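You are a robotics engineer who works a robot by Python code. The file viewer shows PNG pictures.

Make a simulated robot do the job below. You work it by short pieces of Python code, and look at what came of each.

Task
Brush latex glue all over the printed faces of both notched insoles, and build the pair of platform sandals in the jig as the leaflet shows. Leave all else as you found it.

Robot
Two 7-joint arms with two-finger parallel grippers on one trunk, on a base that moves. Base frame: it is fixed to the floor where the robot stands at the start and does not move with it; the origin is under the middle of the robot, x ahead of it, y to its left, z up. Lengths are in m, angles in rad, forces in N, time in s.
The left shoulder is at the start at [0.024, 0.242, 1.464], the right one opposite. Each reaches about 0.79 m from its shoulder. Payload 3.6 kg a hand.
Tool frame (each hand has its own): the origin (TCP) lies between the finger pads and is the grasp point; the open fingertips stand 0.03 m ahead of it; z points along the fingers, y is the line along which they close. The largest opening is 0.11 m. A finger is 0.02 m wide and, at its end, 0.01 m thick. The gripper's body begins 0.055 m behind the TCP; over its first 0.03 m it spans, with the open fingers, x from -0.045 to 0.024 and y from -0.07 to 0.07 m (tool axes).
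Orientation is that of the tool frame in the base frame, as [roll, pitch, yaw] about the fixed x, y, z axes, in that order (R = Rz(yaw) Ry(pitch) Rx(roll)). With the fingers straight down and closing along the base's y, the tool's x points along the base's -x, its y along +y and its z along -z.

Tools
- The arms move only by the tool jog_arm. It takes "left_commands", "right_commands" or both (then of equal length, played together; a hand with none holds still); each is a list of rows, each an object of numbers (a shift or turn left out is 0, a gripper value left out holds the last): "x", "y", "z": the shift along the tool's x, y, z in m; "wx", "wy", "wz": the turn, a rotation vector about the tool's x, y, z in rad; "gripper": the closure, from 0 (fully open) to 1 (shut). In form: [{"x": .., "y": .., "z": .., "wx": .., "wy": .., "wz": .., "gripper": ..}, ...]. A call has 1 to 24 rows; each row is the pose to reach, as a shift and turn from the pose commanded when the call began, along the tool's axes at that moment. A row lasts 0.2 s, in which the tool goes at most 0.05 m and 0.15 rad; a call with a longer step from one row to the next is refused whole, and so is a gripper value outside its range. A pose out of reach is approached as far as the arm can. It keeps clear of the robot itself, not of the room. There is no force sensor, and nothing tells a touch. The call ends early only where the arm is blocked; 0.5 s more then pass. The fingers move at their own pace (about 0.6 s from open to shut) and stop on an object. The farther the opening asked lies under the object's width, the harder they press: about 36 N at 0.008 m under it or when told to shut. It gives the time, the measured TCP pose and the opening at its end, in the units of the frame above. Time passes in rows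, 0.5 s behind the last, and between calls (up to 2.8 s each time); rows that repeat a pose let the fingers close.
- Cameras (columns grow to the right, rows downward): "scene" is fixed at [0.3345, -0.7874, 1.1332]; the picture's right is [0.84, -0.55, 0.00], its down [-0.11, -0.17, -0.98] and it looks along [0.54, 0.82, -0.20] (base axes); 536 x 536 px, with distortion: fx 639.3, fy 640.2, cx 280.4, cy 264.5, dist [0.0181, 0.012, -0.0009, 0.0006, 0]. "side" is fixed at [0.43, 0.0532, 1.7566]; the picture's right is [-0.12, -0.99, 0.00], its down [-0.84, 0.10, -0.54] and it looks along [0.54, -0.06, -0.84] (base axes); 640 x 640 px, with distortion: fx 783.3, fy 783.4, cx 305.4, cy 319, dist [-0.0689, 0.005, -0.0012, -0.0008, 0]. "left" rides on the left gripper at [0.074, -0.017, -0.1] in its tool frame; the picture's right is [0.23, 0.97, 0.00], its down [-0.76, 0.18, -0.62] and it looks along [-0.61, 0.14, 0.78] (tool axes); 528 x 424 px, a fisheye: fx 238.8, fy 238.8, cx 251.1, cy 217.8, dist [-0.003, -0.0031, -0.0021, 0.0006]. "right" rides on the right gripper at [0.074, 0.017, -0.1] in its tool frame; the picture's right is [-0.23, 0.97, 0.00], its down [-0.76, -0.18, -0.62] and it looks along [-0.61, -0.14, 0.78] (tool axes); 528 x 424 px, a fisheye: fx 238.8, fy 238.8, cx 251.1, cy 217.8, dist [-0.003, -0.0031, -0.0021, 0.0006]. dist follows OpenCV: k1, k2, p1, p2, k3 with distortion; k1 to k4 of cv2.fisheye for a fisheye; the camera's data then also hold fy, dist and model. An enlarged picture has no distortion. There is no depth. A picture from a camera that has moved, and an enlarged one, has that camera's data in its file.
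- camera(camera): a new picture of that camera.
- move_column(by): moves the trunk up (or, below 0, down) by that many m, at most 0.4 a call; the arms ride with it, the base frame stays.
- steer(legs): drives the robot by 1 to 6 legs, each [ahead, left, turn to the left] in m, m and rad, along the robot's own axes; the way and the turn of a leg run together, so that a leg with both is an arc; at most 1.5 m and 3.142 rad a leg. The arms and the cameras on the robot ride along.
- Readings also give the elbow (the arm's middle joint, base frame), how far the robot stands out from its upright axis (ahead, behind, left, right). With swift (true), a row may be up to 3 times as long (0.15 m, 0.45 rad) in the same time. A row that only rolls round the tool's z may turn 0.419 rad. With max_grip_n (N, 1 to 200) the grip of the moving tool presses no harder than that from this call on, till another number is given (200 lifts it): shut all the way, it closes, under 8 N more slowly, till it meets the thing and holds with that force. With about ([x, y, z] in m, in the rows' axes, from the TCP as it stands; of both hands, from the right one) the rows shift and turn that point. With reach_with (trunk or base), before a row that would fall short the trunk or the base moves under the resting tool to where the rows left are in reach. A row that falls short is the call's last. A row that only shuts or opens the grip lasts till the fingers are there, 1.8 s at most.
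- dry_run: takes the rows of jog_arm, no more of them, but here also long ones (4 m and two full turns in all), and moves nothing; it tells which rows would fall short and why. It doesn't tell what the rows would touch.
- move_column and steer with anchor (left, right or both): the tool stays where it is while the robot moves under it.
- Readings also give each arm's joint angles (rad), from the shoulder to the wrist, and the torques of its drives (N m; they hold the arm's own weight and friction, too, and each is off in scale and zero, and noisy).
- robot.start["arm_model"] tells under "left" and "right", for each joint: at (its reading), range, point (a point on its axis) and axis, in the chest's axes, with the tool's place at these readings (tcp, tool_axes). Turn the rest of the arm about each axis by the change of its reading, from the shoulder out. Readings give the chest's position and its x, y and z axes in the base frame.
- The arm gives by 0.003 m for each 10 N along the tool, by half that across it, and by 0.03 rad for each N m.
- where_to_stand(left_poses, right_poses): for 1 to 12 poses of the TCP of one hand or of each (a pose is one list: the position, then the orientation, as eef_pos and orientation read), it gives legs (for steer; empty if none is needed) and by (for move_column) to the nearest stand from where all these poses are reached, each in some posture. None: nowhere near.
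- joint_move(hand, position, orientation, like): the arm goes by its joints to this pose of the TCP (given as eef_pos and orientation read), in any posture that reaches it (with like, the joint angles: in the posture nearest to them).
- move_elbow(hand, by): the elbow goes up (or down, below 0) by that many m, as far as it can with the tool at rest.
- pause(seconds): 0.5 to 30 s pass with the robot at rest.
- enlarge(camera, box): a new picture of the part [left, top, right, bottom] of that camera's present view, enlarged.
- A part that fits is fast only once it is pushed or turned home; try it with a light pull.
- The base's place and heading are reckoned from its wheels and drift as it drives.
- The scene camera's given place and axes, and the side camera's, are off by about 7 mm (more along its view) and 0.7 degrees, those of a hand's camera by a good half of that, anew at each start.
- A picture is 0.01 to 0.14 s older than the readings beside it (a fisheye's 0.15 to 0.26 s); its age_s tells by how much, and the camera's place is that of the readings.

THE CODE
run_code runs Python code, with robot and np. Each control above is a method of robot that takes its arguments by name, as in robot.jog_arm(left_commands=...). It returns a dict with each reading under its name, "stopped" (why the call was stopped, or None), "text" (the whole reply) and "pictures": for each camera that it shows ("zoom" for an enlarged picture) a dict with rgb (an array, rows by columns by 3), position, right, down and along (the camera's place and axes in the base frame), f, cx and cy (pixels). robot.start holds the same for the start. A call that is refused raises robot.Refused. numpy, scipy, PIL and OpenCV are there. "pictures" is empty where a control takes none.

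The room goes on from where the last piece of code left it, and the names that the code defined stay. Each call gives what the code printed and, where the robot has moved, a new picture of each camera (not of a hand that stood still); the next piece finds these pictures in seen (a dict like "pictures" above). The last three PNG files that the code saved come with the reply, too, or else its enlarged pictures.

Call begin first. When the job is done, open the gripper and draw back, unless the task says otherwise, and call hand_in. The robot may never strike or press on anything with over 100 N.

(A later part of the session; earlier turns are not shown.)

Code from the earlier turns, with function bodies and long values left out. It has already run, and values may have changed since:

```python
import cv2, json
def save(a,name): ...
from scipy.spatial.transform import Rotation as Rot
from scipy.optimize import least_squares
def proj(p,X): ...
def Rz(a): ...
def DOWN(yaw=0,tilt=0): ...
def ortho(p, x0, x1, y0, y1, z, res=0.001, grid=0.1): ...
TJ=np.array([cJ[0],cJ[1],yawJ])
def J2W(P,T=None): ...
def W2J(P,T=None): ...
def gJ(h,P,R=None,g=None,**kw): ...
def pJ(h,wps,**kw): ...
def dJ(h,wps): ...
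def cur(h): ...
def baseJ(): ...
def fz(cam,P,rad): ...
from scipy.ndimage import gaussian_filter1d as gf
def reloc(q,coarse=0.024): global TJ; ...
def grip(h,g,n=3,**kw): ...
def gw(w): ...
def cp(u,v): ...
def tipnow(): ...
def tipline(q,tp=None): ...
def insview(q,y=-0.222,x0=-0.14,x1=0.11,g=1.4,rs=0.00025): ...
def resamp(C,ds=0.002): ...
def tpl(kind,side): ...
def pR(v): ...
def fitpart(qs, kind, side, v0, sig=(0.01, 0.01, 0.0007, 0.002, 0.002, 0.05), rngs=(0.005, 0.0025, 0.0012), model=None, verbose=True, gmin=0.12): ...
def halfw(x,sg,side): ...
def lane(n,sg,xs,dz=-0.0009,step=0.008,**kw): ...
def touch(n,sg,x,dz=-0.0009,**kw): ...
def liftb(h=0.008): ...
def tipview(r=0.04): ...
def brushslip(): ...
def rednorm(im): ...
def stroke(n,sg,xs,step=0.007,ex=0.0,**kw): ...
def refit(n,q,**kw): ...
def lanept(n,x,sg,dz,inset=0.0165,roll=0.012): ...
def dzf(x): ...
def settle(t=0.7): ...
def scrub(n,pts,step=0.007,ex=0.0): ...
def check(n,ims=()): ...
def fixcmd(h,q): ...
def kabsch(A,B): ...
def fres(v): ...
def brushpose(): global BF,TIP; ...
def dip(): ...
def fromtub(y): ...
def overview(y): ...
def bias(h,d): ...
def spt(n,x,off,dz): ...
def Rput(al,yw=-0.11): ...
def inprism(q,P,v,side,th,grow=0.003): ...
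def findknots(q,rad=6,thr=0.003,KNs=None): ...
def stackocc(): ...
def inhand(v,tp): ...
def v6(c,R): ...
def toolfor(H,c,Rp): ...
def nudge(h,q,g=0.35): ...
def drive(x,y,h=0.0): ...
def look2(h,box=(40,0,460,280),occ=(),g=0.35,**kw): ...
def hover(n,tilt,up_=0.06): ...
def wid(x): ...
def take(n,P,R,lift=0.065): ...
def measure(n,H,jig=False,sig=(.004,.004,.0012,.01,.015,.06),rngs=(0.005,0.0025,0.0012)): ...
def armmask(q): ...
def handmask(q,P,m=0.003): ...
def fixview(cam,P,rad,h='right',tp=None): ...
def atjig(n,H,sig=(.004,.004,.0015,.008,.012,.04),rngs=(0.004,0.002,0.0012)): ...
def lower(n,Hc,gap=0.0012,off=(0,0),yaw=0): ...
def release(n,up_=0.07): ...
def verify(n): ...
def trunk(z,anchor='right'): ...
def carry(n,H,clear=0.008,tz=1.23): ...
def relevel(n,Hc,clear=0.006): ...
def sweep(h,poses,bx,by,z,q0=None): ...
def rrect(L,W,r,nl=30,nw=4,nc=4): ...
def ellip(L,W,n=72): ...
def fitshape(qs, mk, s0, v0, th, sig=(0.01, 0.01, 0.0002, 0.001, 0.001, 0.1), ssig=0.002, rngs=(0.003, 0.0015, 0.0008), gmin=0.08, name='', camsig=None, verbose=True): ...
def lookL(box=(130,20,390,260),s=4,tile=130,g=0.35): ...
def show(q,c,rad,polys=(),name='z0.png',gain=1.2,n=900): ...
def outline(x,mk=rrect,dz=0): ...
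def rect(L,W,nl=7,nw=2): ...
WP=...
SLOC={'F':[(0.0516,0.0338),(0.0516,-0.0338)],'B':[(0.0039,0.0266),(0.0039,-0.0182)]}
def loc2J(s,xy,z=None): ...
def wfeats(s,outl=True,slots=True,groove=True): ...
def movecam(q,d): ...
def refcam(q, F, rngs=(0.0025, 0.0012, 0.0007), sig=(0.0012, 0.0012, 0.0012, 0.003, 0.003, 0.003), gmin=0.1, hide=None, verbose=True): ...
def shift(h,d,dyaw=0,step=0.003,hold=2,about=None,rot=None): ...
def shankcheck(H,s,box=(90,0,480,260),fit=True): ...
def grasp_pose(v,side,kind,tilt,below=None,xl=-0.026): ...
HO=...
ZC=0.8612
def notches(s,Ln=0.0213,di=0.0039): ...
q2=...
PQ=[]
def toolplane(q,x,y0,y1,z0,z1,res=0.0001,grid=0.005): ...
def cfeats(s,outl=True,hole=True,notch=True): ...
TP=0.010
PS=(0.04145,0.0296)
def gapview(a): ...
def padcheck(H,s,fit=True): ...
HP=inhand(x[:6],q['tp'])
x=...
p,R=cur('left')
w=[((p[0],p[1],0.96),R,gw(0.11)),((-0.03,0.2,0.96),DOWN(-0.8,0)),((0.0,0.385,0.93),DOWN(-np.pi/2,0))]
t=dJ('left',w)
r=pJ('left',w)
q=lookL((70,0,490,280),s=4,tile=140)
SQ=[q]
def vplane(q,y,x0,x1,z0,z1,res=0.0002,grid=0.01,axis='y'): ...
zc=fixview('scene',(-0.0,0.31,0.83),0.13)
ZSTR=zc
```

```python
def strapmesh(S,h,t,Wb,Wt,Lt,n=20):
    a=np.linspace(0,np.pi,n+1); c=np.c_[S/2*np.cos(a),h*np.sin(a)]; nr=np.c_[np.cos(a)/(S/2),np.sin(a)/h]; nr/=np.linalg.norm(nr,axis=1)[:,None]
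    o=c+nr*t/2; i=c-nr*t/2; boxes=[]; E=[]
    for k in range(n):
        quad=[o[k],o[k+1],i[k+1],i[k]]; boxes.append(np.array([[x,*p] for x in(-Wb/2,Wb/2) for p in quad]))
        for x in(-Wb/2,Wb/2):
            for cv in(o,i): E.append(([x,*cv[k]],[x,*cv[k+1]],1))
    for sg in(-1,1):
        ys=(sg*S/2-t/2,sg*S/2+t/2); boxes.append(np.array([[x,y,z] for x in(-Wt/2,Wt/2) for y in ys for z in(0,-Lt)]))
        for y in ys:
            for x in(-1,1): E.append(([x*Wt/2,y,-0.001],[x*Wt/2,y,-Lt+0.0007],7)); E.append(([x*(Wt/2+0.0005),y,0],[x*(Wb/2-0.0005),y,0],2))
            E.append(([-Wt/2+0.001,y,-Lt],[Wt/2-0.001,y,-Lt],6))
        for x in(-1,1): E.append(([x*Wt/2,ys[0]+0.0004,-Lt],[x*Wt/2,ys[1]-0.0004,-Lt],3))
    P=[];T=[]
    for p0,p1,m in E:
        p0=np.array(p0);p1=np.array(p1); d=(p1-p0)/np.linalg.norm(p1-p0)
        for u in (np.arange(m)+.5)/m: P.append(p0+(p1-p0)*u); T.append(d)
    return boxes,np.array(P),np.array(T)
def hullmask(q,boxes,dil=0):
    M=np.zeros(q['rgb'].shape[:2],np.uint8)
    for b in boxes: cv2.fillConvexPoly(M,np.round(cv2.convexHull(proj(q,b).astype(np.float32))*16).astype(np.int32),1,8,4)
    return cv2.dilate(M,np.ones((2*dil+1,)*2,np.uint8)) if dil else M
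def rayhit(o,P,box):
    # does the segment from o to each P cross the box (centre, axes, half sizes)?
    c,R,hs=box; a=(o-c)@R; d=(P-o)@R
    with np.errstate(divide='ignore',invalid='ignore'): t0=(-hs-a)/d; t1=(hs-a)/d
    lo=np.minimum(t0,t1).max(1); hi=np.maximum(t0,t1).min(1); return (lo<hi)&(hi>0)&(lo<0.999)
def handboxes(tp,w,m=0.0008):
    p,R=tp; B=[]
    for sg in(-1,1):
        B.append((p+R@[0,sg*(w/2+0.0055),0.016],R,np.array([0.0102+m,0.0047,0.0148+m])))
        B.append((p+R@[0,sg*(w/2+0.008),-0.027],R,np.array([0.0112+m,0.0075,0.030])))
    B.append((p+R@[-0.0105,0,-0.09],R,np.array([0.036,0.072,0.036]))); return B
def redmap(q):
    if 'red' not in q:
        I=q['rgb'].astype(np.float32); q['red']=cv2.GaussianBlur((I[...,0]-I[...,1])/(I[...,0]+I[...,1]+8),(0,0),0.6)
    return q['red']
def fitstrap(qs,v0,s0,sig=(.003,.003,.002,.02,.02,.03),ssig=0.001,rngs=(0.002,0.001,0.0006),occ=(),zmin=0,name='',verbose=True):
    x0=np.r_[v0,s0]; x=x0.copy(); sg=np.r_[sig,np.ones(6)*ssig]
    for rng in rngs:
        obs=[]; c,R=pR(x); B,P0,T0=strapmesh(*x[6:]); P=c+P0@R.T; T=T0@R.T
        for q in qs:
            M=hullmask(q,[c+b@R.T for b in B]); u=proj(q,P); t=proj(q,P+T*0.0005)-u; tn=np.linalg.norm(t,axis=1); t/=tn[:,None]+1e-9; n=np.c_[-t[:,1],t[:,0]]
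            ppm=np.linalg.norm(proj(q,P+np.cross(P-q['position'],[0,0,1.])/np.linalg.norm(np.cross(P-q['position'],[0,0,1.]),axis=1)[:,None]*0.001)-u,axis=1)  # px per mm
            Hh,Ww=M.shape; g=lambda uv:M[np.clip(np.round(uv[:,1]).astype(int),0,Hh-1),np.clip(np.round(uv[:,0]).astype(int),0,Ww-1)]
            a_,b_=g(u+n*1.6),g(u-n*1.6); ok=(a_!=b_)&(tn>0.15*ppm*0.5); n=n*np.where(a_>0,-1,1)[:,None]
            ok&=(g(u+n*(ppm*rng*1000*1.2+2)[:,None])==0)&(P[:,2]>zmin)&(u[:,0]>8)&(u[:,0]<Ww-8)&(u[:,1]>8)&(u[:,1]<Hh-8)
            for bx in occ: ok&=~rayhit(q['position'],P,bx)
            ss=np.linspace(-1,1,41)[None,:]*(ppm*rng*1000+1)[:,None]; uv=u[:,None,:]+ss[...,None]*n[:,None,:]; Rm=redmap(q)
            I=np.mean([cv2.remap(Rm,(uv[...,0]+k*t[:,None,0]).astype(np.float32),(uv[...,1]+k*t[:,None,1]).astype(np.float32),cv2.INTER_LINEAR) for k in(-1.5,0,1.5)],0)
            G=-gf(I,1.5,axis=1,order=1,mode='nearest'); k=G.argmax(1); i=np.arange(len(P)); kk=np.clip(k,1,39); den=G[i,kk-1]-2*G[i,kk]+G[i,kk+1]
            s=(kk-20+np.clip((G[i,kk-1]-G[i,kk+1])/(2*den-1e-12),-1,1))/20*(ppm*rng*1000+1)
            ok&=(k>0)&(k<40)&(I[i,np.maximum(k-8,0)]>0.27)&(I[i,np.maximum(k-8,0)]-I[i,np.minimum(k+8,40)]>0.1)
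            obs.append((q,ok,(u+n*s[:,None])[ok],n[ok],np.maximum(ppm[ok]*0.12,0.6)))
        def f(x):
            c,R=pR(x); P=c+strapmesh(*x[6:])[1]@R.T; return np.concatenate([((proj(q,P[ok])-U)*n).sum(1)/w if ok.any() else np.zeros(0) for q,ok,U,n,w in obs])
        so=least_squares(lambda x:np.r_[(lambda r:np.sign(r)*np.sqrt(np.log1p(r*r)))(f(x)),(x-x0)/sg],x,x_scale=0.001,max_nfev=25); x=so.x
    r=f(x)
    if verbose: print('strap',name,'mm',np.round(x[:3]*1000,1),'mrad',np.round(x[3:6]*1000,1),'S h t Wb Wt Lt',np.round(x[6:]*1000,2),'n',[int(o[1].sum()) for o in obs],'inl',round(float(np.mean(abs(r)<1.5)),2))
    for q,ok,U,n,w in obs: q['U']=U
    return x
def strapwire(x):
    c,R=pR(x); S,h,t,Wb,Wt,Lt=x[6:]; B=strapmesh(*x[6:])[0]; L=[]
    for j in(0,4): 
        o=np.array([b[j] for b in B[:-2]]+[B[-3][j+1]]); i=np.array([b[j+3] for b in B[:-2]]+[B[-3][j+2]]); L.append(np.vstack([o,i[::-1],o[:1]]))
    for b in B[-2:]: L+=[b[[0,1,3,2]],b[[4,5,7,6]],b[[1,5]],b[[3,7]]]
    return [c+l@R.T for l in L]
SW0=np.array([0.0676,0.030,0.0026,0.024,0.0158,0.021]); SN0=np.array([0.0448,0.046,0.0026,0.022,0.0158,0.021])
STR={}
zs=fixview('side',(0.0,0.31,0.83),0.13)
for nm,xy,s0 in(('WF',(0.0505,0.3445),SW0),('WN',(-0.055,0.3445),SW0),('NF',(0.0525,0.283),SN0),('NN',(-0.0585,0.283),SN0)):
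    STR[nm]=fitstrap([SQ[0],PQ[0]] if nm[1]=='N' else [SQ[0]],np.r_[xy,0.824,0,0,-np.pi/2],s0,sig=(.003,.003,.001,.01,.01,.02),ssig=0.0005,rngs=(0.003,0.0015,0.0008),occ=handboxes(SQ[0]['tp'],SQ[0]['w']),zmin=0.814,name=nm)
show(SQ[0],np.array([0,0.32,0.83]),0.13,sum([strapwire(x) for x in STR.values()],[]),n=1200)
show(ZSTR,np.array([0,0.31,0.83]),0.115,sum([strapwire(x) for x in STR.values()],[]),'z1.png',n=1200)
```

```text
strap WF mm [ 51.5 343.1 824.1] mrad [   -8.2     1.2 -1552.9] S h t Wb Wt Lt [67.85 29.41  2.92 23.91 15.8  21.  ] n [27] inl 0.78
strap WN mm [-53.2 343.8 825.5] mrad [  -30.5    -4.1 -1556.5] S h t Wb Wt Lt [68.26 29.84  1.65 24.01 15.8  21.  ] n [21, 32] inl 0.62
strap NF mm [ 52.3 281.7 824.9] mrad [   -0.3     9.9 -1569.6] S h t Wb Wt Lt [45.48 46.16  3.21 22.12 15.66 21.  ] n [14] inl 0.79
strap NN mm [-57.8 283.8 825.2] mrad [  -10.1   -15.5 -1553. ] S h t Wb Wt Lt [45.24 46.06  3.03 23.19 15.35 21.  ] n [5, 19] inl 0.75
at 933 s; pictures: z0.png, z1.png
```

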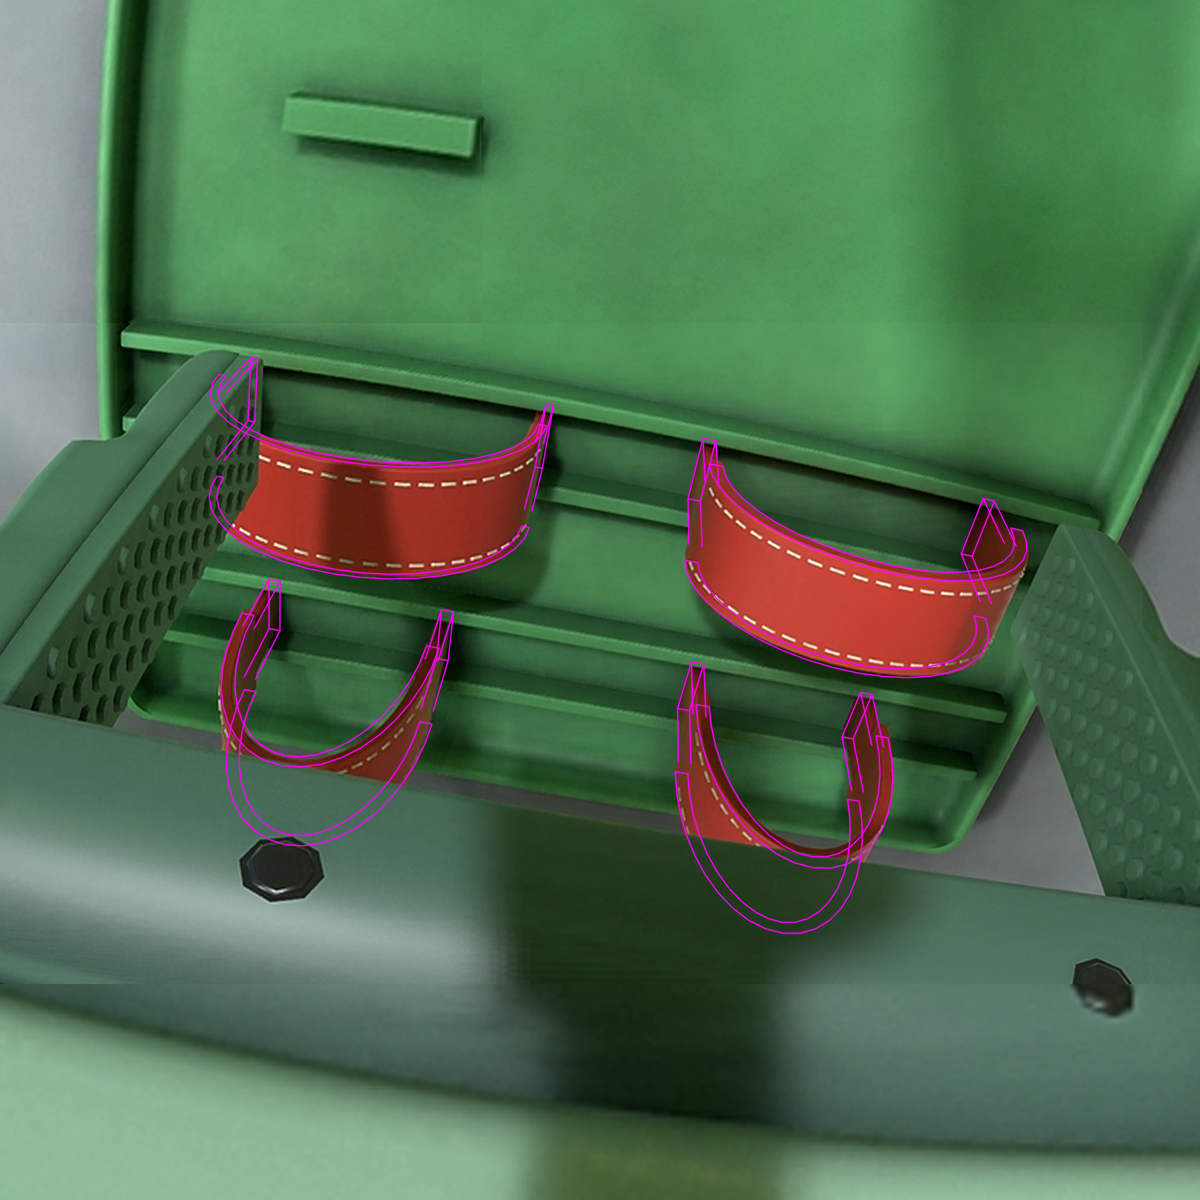

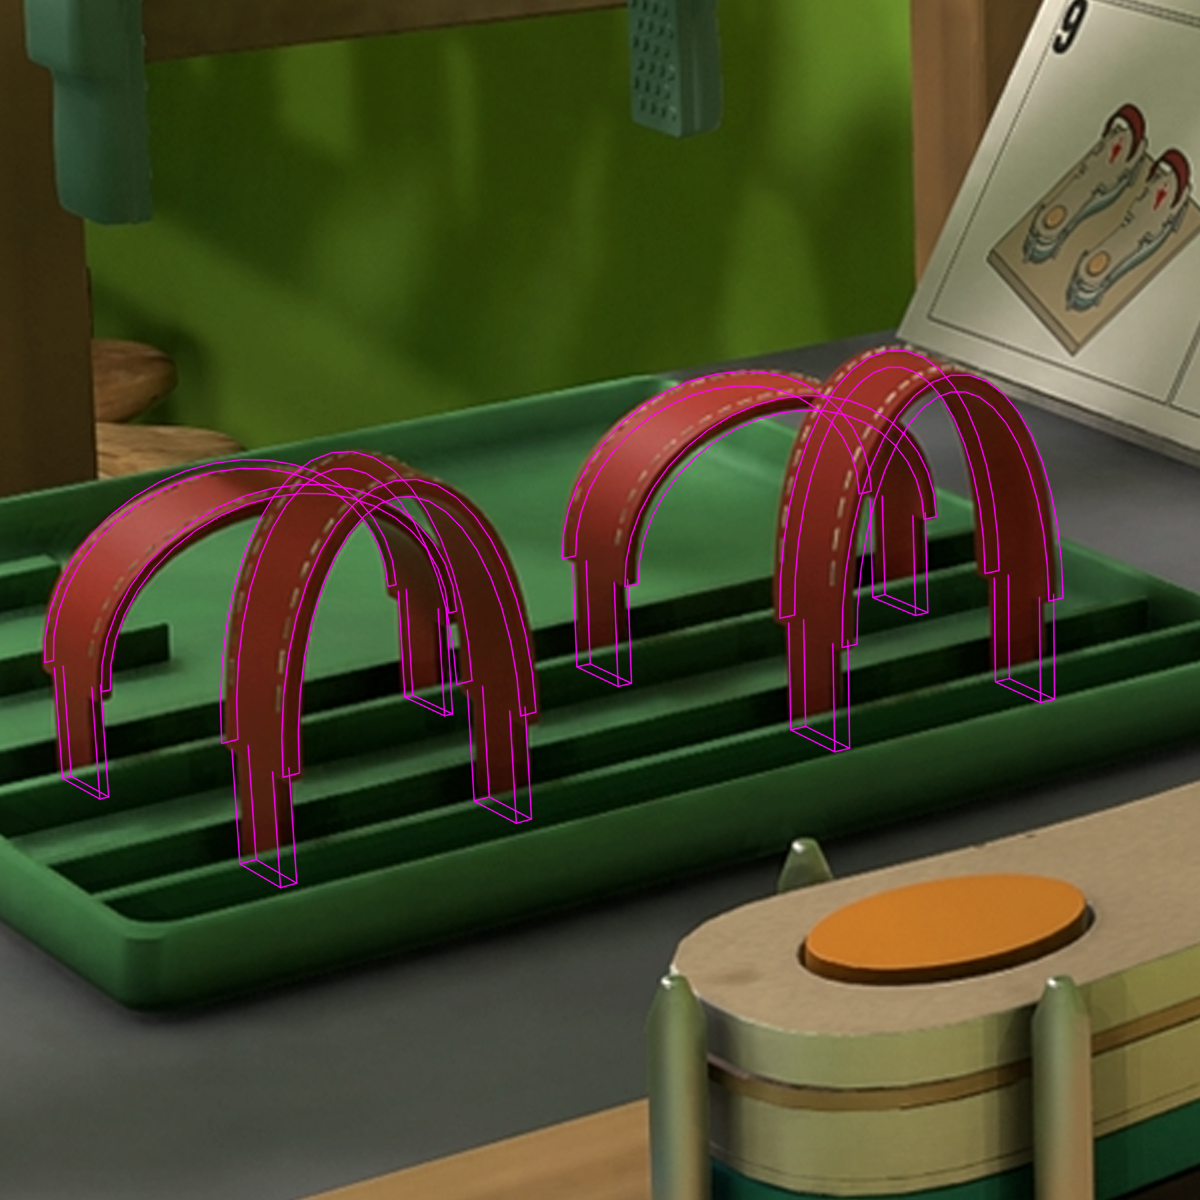

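```python
p,R=cur('left'); pJ('left',[((p[0],p[1],0.97),R),((-0.06,0.13,0.98),DOWN(0,-0.15))])
drive(-0.471,-0.02)
gJ('left',(-0.06,0.05,0.98),DOWN(0,-0.15))
q=look2('left',(70,0,490,280),g=0); q=reloc(q,coarse=0.006); q['occ']=[]
q2=refcam(q,cfeats('L',hole=False)+cfeats('R',hole=False))
print(dJ('left',[((0.051,-0.062,0.95),DOWN(0,0)),((0.051,-0.062,0.885),DOWN(0,0))]))
print(dJ('left',[((0.051,0.343,0.95),DOWN(-np.pi/2,0)),((0.051,0.343,0.845),DOWN(-np.pi/2,0))]))
save(np.clip(ortho(q2,-0.15,0.15,-0.13,0.13,ZC,0.0003,0)*1.2,0,255),'z0.png')
```

```text
left J [-0.061   0.1305  0.9806] err mm [-1.   0.5  0.6] rot [ 0.005 -0.003  0.001] w 0.11 elb z 1.129 t 936.7
drive None [-0.4738 -0.0166 -0.0044] []
left J [-0.0579  0.0502  0.9806] err mm [2.1 0.2 0.6] rot [0.002 0.001 0.   ] w 0.11 elb z 1.1279 t 939.6
Traceback (most recent call last):
  File "code181", line 4, in <module>
    q=look2('left',(70,0,490,280),g=0); q=reloc(q,coarse=0.006); q['occ']=[]
                                          ~~~~~^^^^^^^^^^^^^^^^
  File "code42", line 97, in reloc
    q2=refine(q,coarse); Pw=J2W(q['tp'][0]); yaw=TJ[2]-q2['d'][5]
  File "code45", line 36, in refine
    def refine(q,coarse=0.0,sxy=0.003,syaw=0.01,verbose=True,_r=refine): return _r(q,coarse,sxy,syaw,verbose)
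                                                                                ~~^^^^^^^^^^^^^^^^^^^^^^^^^^^
  File "code42", line 71, in refine
    X,U=findlabels(q,coarse); assert len(X),'no label'
                                     ~~~^^^
AssertionError: no label
at 940 s; pictures: scene, right, left, side, 2111_zoom.png, 2112_zoom.png, 2113_zoom.png
```

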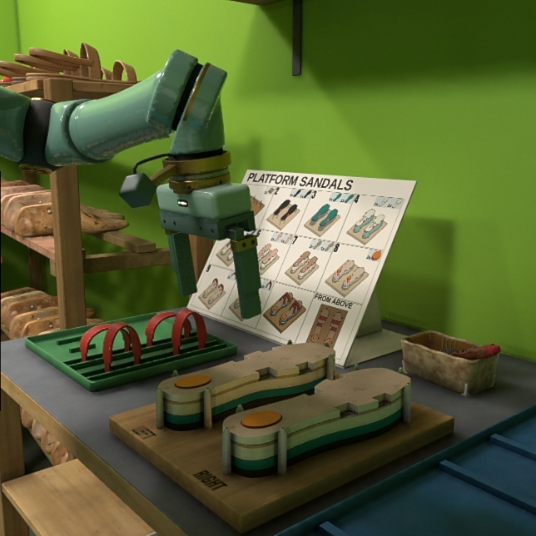

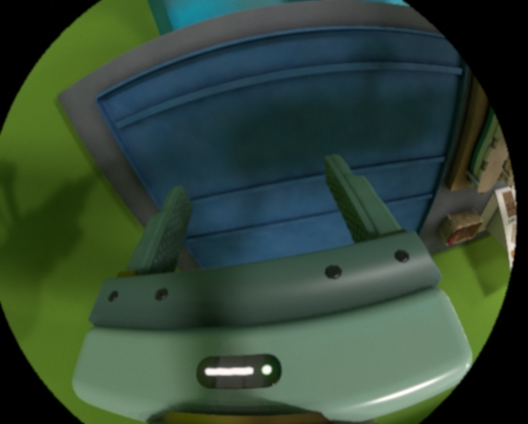

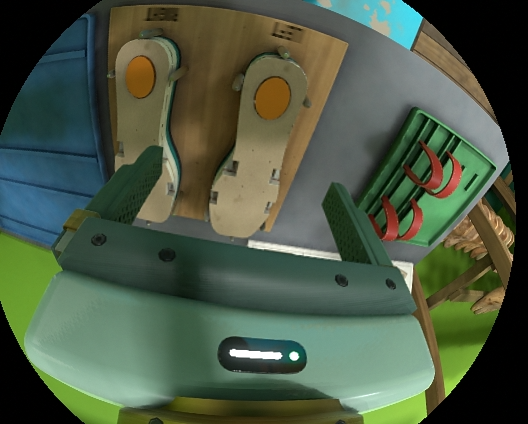

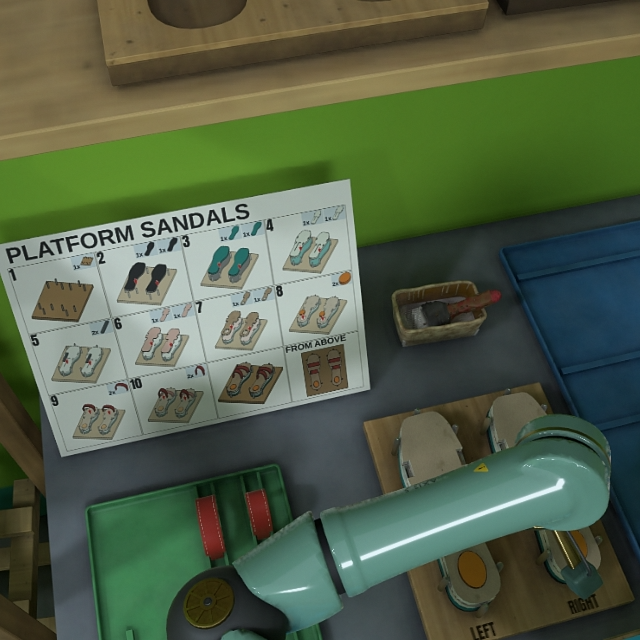

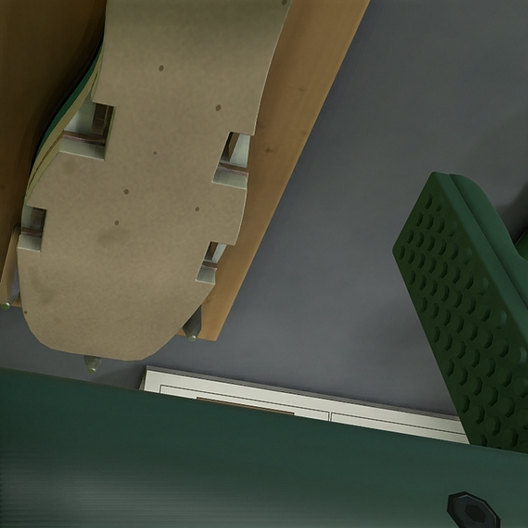

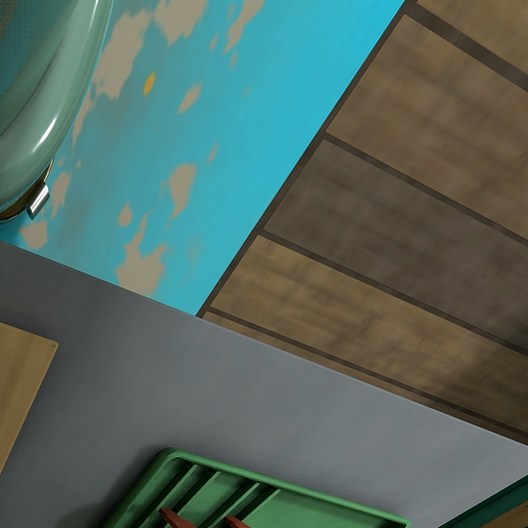

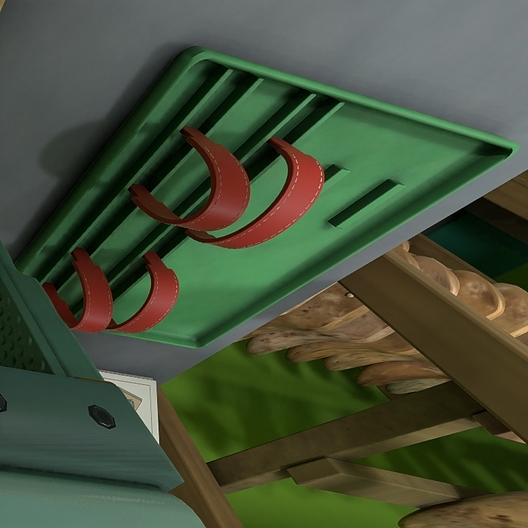

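```python
q['occ']=[]
def pfeats():
    F=[]
    for c,yw in(((-0.0810,0.0616,0.863),0.015),((-0.0825,-0.0613,0.863),-0.005)):
        P,N,T=ellip(*PS,40); F.append((np.array(c)+P@Rz(yw).T,N@Rz(yw).T,T@Rz(yw).T,0.0))
    return F
ALLF=cfeats('L',hole=False)+cfeats('R',hole=False)+pfeats()
q2=refcam(q,ALLF,rngs=(0.004,0.002,0.001,0.0006),sig=(.003,.003,.0012,.002,.002,.005))
dyaw=Rot.from_matrix(q2['tp'][1]@q['tp'][1].T).as_rotvec()[2]; Pw=J2W(q['tp'][0]); yaw=TJ[2]-dyaw; o=Pw-Rz(yaw)@q2['tp'][0]; print(TJ); TJ=np.array([o[0],o[1],yaw]); print(TJ,baseJ())
print(dJ('left',[((0.051,-0.062,0.95),DOWN(0,0)),((0.051,-0.062,0.885),DOWN(0,0))]))
print(dJ('left',[((0.051,0.343,0.95),DOWN(-np.pi/2,0)),((0.051,0.343,0.845),DOWN(-np.pi/2,0))]))
im=q2['rgb'].copy()
for u in q2['U']: cv2.circle(im,tuple(np.round(u).astype(int).tolist()),1,(255,0,255),-1)
save(im[:760,300:1000],'z0.png')
```

```text
refcam [-1.1 -0.3 -0.7 -0.4 -3.2  1.9] n 363 inl 0.9 sd [0.1  0.12 0.09 0.81 0.59 0.35]
[ 0.7281 -0.2115  0.1184]
[ 0.7291 -0.2112  0.1165] [-0.4747 -0.0177 -0.0025]
every row is in reach
every row is in reach
at 940 s; pictures: scene, side, z0.png
```

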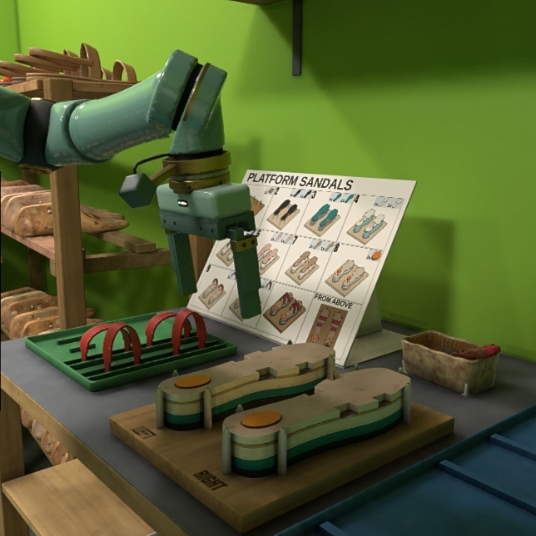

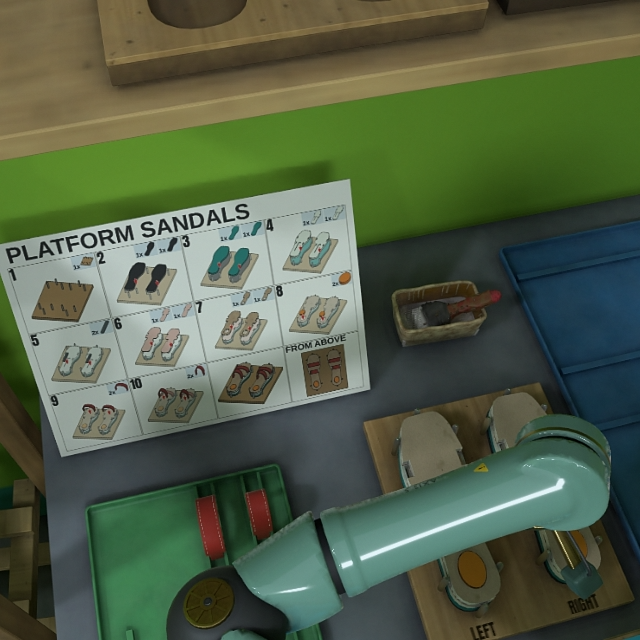

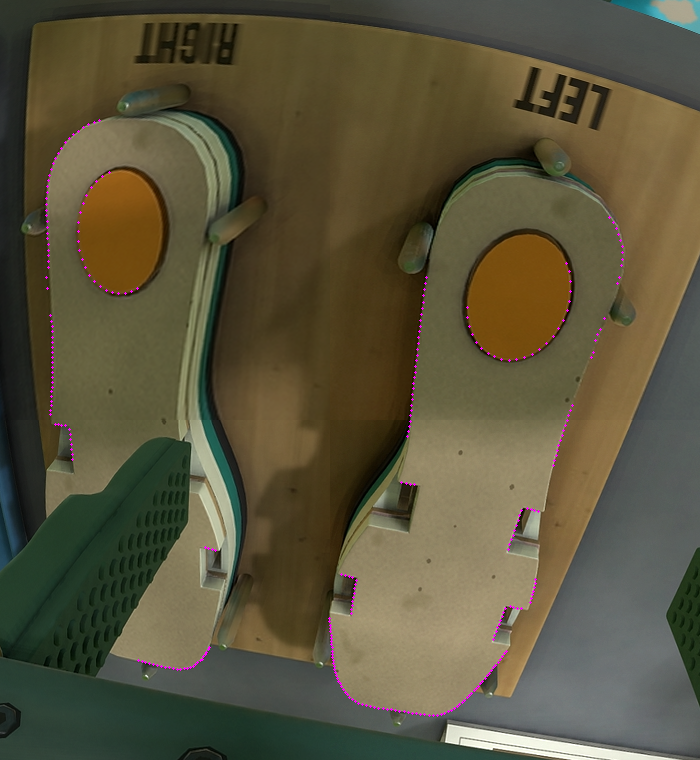

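```python
QS={}
for s,P in (('L',(0.102,0.079,0.918)),('R',(0.102,-0.045,0.918))):
    R=DOWN(0,0); p,_=cur('left'); w=[((P[0],P[1],0.95),R),(P,R,None,0.02)]; t=dJ('left',w)
    if 'every' not in t: print(s,t); P=(0.08,P[1],P[2]); w=[((P[0],P[1],0.95),R),(P,R,None,0.02)]; assert 'every' in dJ('left',w)
    pJ('left',w); q=lookL((130,0,400,180),s=6,tile=90,g=0)
    QS[s]=refcam(q,cfeats(s,hole=False),rngs=(0.002,0.001,0.0005),sig=(.0015,.0015,.001,.002,.002,.003)); print(QS[s]['position'])
    gJ('left',(P[0],P[1],0.95),R)
def slotview(q,s,res=0.00005):
    ims=[]
    for xy in SLOC['F']+SLOC['B']:
        c=loc2J(s,xy); o=np.clip(ortho(q,c[0]-0.0125,c[0]+0.0125,c[1]-0.007,c[1]+0.007,0.8504,res,0)*1.5,0,255).astype(np.uint8)[:500,:280].copy()
        for sx in(-1,1):
            for sy in(-1,1):
                d=Rz(WP[s][5])@[sx*0.0085,sy*0.002025,0]; cv2.drawMarker(o,(int(round((0.007-d[1])/res)),int(round((0.0125-d[0])/res))),(255,0,255),cv2.MARKER_CROSS,9,1)
        ims.append(o)
    return np.hstack(ims)
save(np.vstack([slotview(QS[s],s) for s in 'LR']),'z0.png')
```

```text
left J [0.1016 0.0788 0.9166] err mm [-0.4 -0.2 -1.4] rot [-0.    -0.002  0.001] w 0.11 elb z 1.109 t 941.9
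refcam [ 1.  -0.8  0.8  0.4 -1.6  0.5] n 153 inl 0.74 sd [0.12 0.14 0.1  1.93 1.61 0.71]
[0.0311 0.0645 1.0202]
left J [0.1007 0.0789 0.9491] err mm [-1.3 -0.1 -0.9] rot [ 0.001 -0.004  0.004] w 0.11 elb z 1.1246 t 943.7
left J [ 0.1003 -0.0457  0.9169] err mm [-1.7 -0.7 -1.1] rot [ 0.001 -0.003  0.004] w 0.11 elb z 1.1381 t 945.3
refcam [ 0.4  0.2  1.1  0.5 -2.3  1.9] n 150 inl 0.79 sd [0.12 0.14 0.1  1.94 1.61 0.7 ]
[ 0.0301 -0.0591  1.0199]
left J [ 0.1015 -0.044   0.9488] err mm [-0.5  1.  -1.2] rot [ 0.001 -0.004  0.003] w 0.11 elb z 1.147 t 946.9
at 947 s; pictures: scene, left, side, z0.png
```

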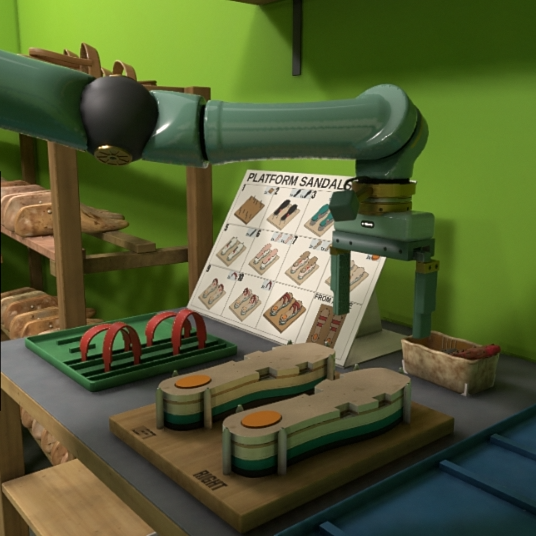

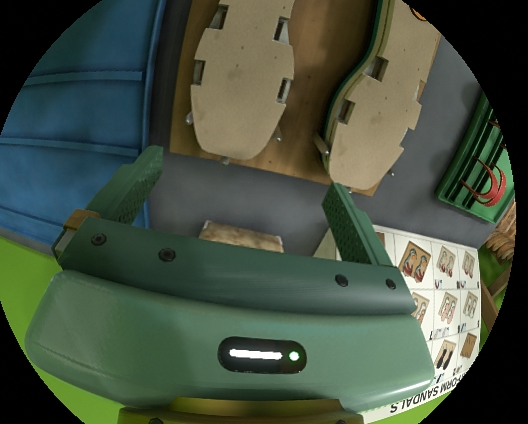

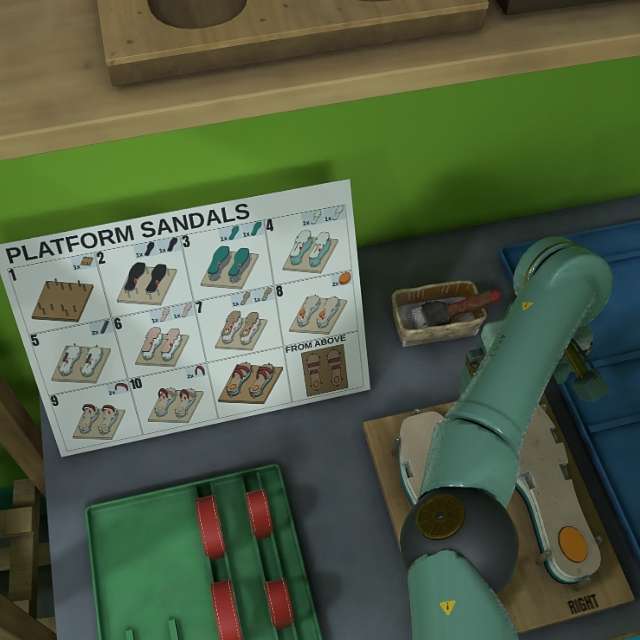

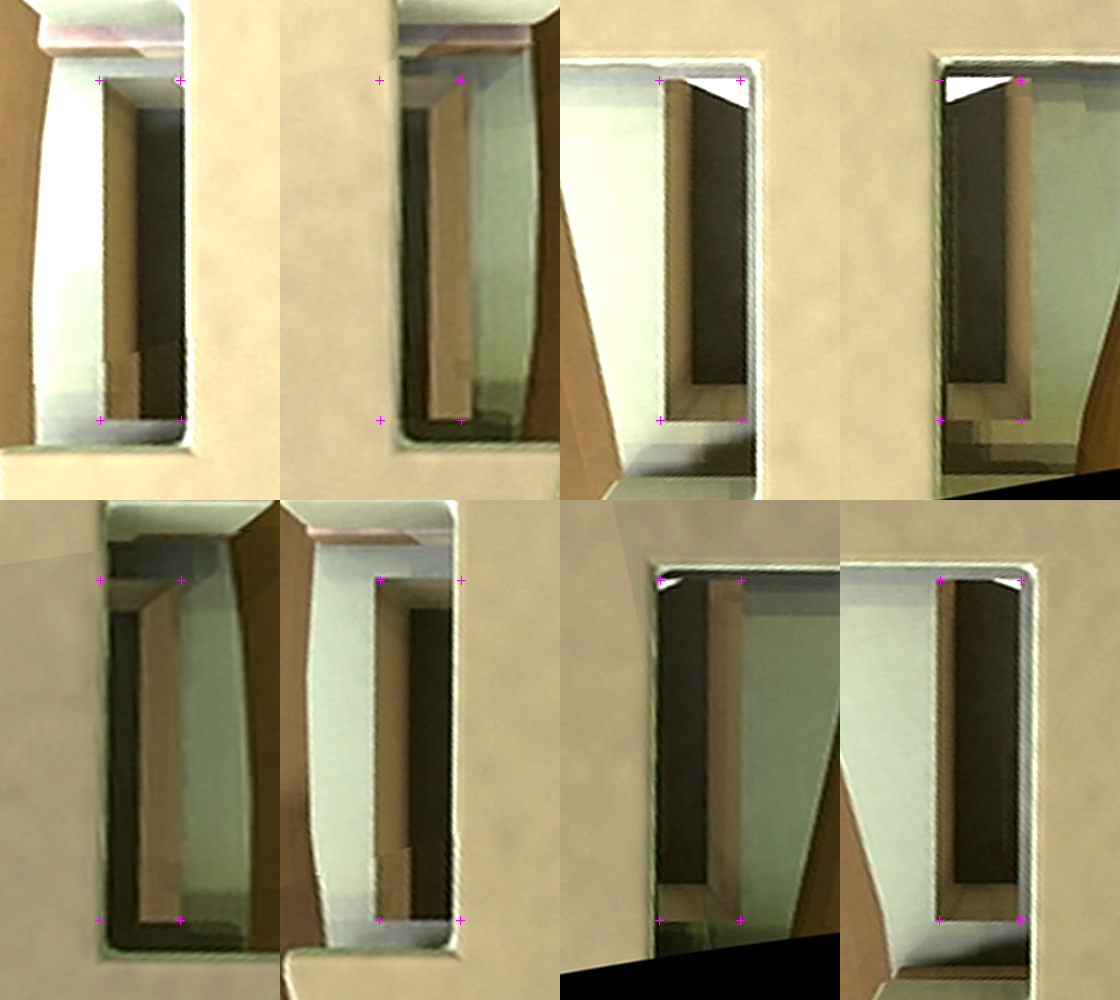

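```python
SLT={}
for s,dy,dx in(('L',-0.00036,0.00006),('R',0.0001,0)):
    for k in 'FB':
        c=np.mean([loc2J(s,xy) for xy in SLOC[k]],0)+[dx,dy,0]; SLT[s+k]=np.r_[c,0,0,WP[s][5]]; print(s,k,SLT[s+k])
strapmesh.__defaults__=(32,)
SW0=np.array([0.0676,0.0297,0.0028,0.024,0.0158,0.0205]); SN0=np.array([0.0448,0.046,0.0028,0.0225,0.0158,0.0205])
def shover(nm,s0,up_=0.035):
    a=STR[nm]; R=DOWN(-np.pi/2,0); p,R0_=cur('left'); wd=s0[0]+s0[2]+0.016; zt=max(p[2],0.95)
    w=[((p[0],p[1],zt),R0_,gw(wd)),((a[0],a[1],zt),R),((a[0],a[1],0.824-0.005+0.03+up_),R,None,0.02)]
    t=dJ('left',w+[((a[0],a[1],0.847),R)]); assert 'every' in t,t
    r=pJ('left',w,hold=2); print(r['left_joint angles'],W2J(r['left_elbow'])); return srefit(nm,s0)
def srefit(nm,s0,g=0.35):
    q=lookL((130,60,400,260),s=4,tile=135,g=g); a=STR[nm]
    a=fitstrap([q],np.r_[a[:2],0.8235,0,0,a[5]],s0,sig=(.003,.003,.0007,.003,.01,.03),ssig=0.0003,rngs=(0.003,0.0015,0.0008),occ=handboxes(q['tp'],q['w']),zmin=0.815,name=nm); STR[nm]=a
    print('in tool mm',np.round(inhand(a[:6],q['tp'])[0]*1000,1)); show(q,a[:3],0.06,strapwire(a)); return a,q
a,q=shover('WF',SW0)
```

```text
L F [0.0524 0.0614 0.8504 0.     0.     0.0001]
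L B [0.0047 0.0656 0.8504 0.     0.     0.0001]
R F [ 0.0511 -0.0621  0.8504  0.      0.     -0.0031]
R B [ 0.0034 -0.0661  0.8504  0.      0.     -0.0031]
left J [0.0514 0.3416 0.8812] err mm [-0.1 -1.5 -2.8] rot [-0.003  0.001  0.003] w 0.0861 elb z 1.0727 t 951.8
[0.904, 0.756, -0.777, 1.358, 1.665, -1.993, -0.548] [-0.2287  0.423   1.0727]
strap WF mm [ 49.7 343.  824.6] mrad [   -3.6    -0.8 -1555.5] S h t Wb Wt Lt [68.42 29.13  2.92 23.67 15.8  20.5 ] n [44] inl 0.8
in tool mm [ 1.  -1.5 57.6]
at 952 s; pictures: scene, left, side, z0.png
```

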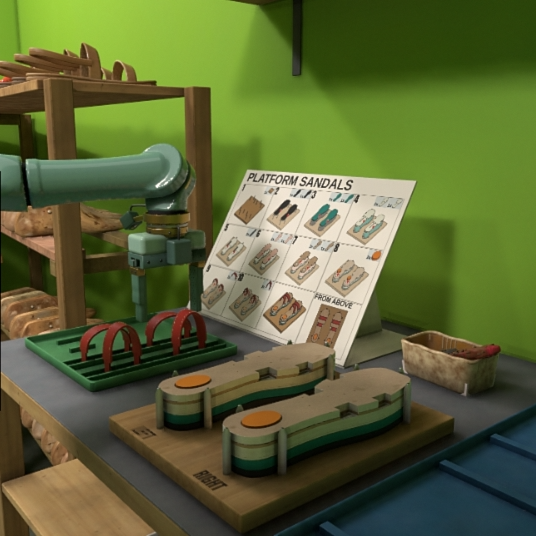

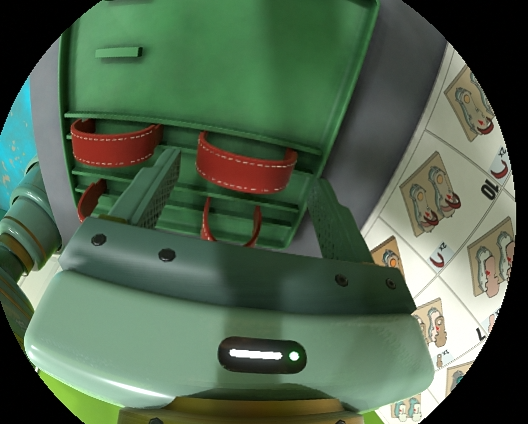

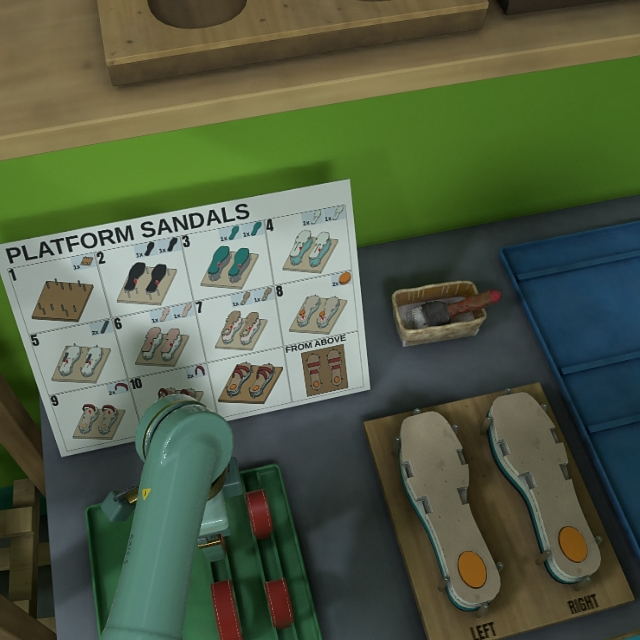

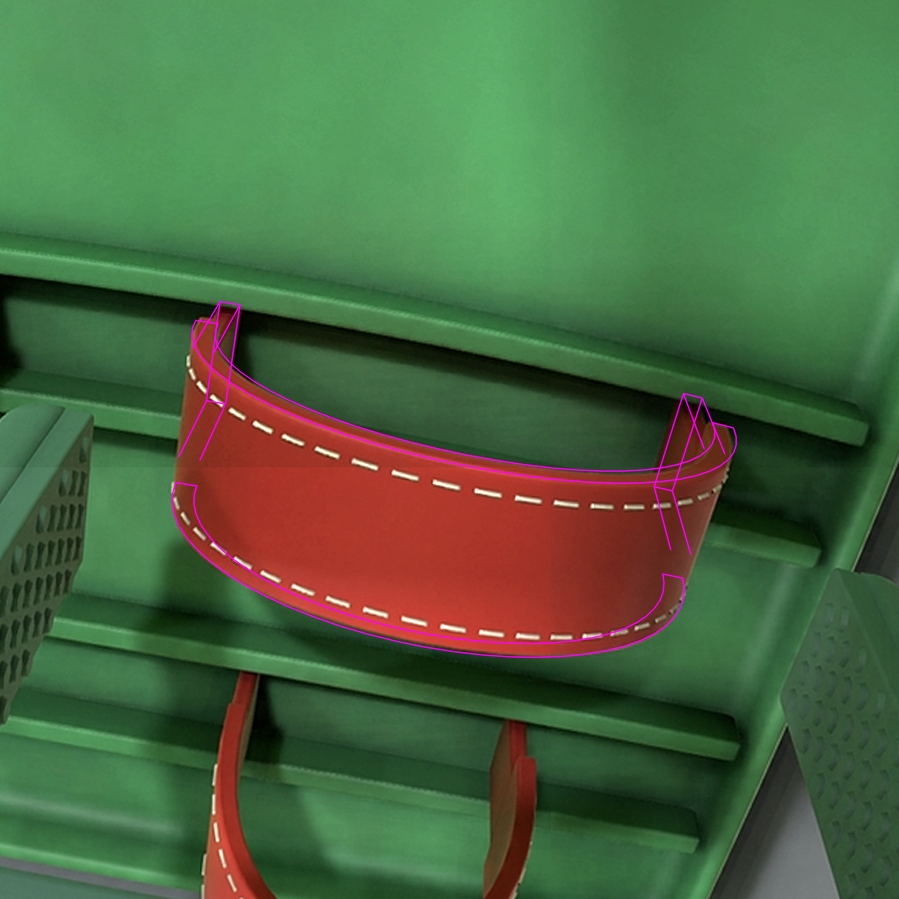

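```python
def sgrasp(nm,s0,zt=0.8195,N=30):
    a=STR[nm]; R=DOWN(np.clip(a[5],-np.pi/2-0.008,-np.pi/2+0.008),0); P=np.r_[a[:2],zt+0.03]; wd=s0[0]+s0[2]+0.011
    assert pJ('left',[(P+[0,0,0.012],R,gw(wd),0.012),(P,R,None,0.005)],hold=2)['ok']
    a,q=srefit(nm,s0,g=0); d=a[:3]-q['tp'][0]; print('offset',np.round(d*1000,1))
    if abs(d[0])>0.0008 or abs(d[1])>0.001: shift('left',[d[0],d[1],0],hold=1)
    P,R=cur('left'); r=grip('left',1.0,6,max_grip_n=N)
    assert abs(r['left_gripper_width']-(s0[0]+s0[2]))<0.003
    assert pJ('left',[(P+[0,0,0.012],R,None,0.003),(P+[0,0,0.07],R,None,0.015)],hold=2)['ok']
    return (np.array([0,0,P[2]-a[2]]),DOWN(0,0).T)
H=sgrasp('WF',SW0)
q=lookL((130,60,400,260),s=5,tile=110,g=0); v0=v6(q['tp'][0]+q['tp'][1]@H[0],q['tp'][1]@H[1]); zc=fixview('scene',v0[:3],0.07,h='left',tp=q['tp'])
x=fitstrap([q],v0,SW0,sig=(.002,.002,.002,.01,.02,.01),ssig=0.0005,occ=handboxes(q['tp'],q['w']),name='held')
show(q,x[:3],0.06,strapwire(x)); show(q,x[:3],0.06,[],'z1.png'); show(zc,x[:3],0.06,[],'z2.png',gain=1.4)
```

```text
left J [0.0485 0.3415 0.8505] err mm [-1.2 -1.4  1. ] rot [-0.001  0.001 -0.005] w 0.0809 elb z 1.0611 t 954.0
strap WF mm [ 49.  342.3 824.2] mrad [   -0.9     0.8 -1550.1] S h t Wb Wt Lt [68.09 29.39  2.74 23.7  15.8  20.5 ] n [41] inl 0.51
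in tool mm [-0.   0.3 25.8]
offset [  0.3  -0.1 -25.8]
grip left 0.0703 None err [-0.4  0.6  1. ]
left J [0.0502 0.3424 0.9208] err mm [ 0.5 -0.5  1.3] rot [-0.003  0.003 -0.005] w 0.0703 elb z 1.0909 t 958.5
strap held mm [ 50.1 342.5 895.8] mrad [   -2.5    -3.2 -1565. ] S h t Wb Wt Lt [67.63 29.36  2.4  24.05 15.5  21.61] n [60] inl 0.68
at 959 s; pictures: scene, left, side, z0.png, z1.png, z2.png
```

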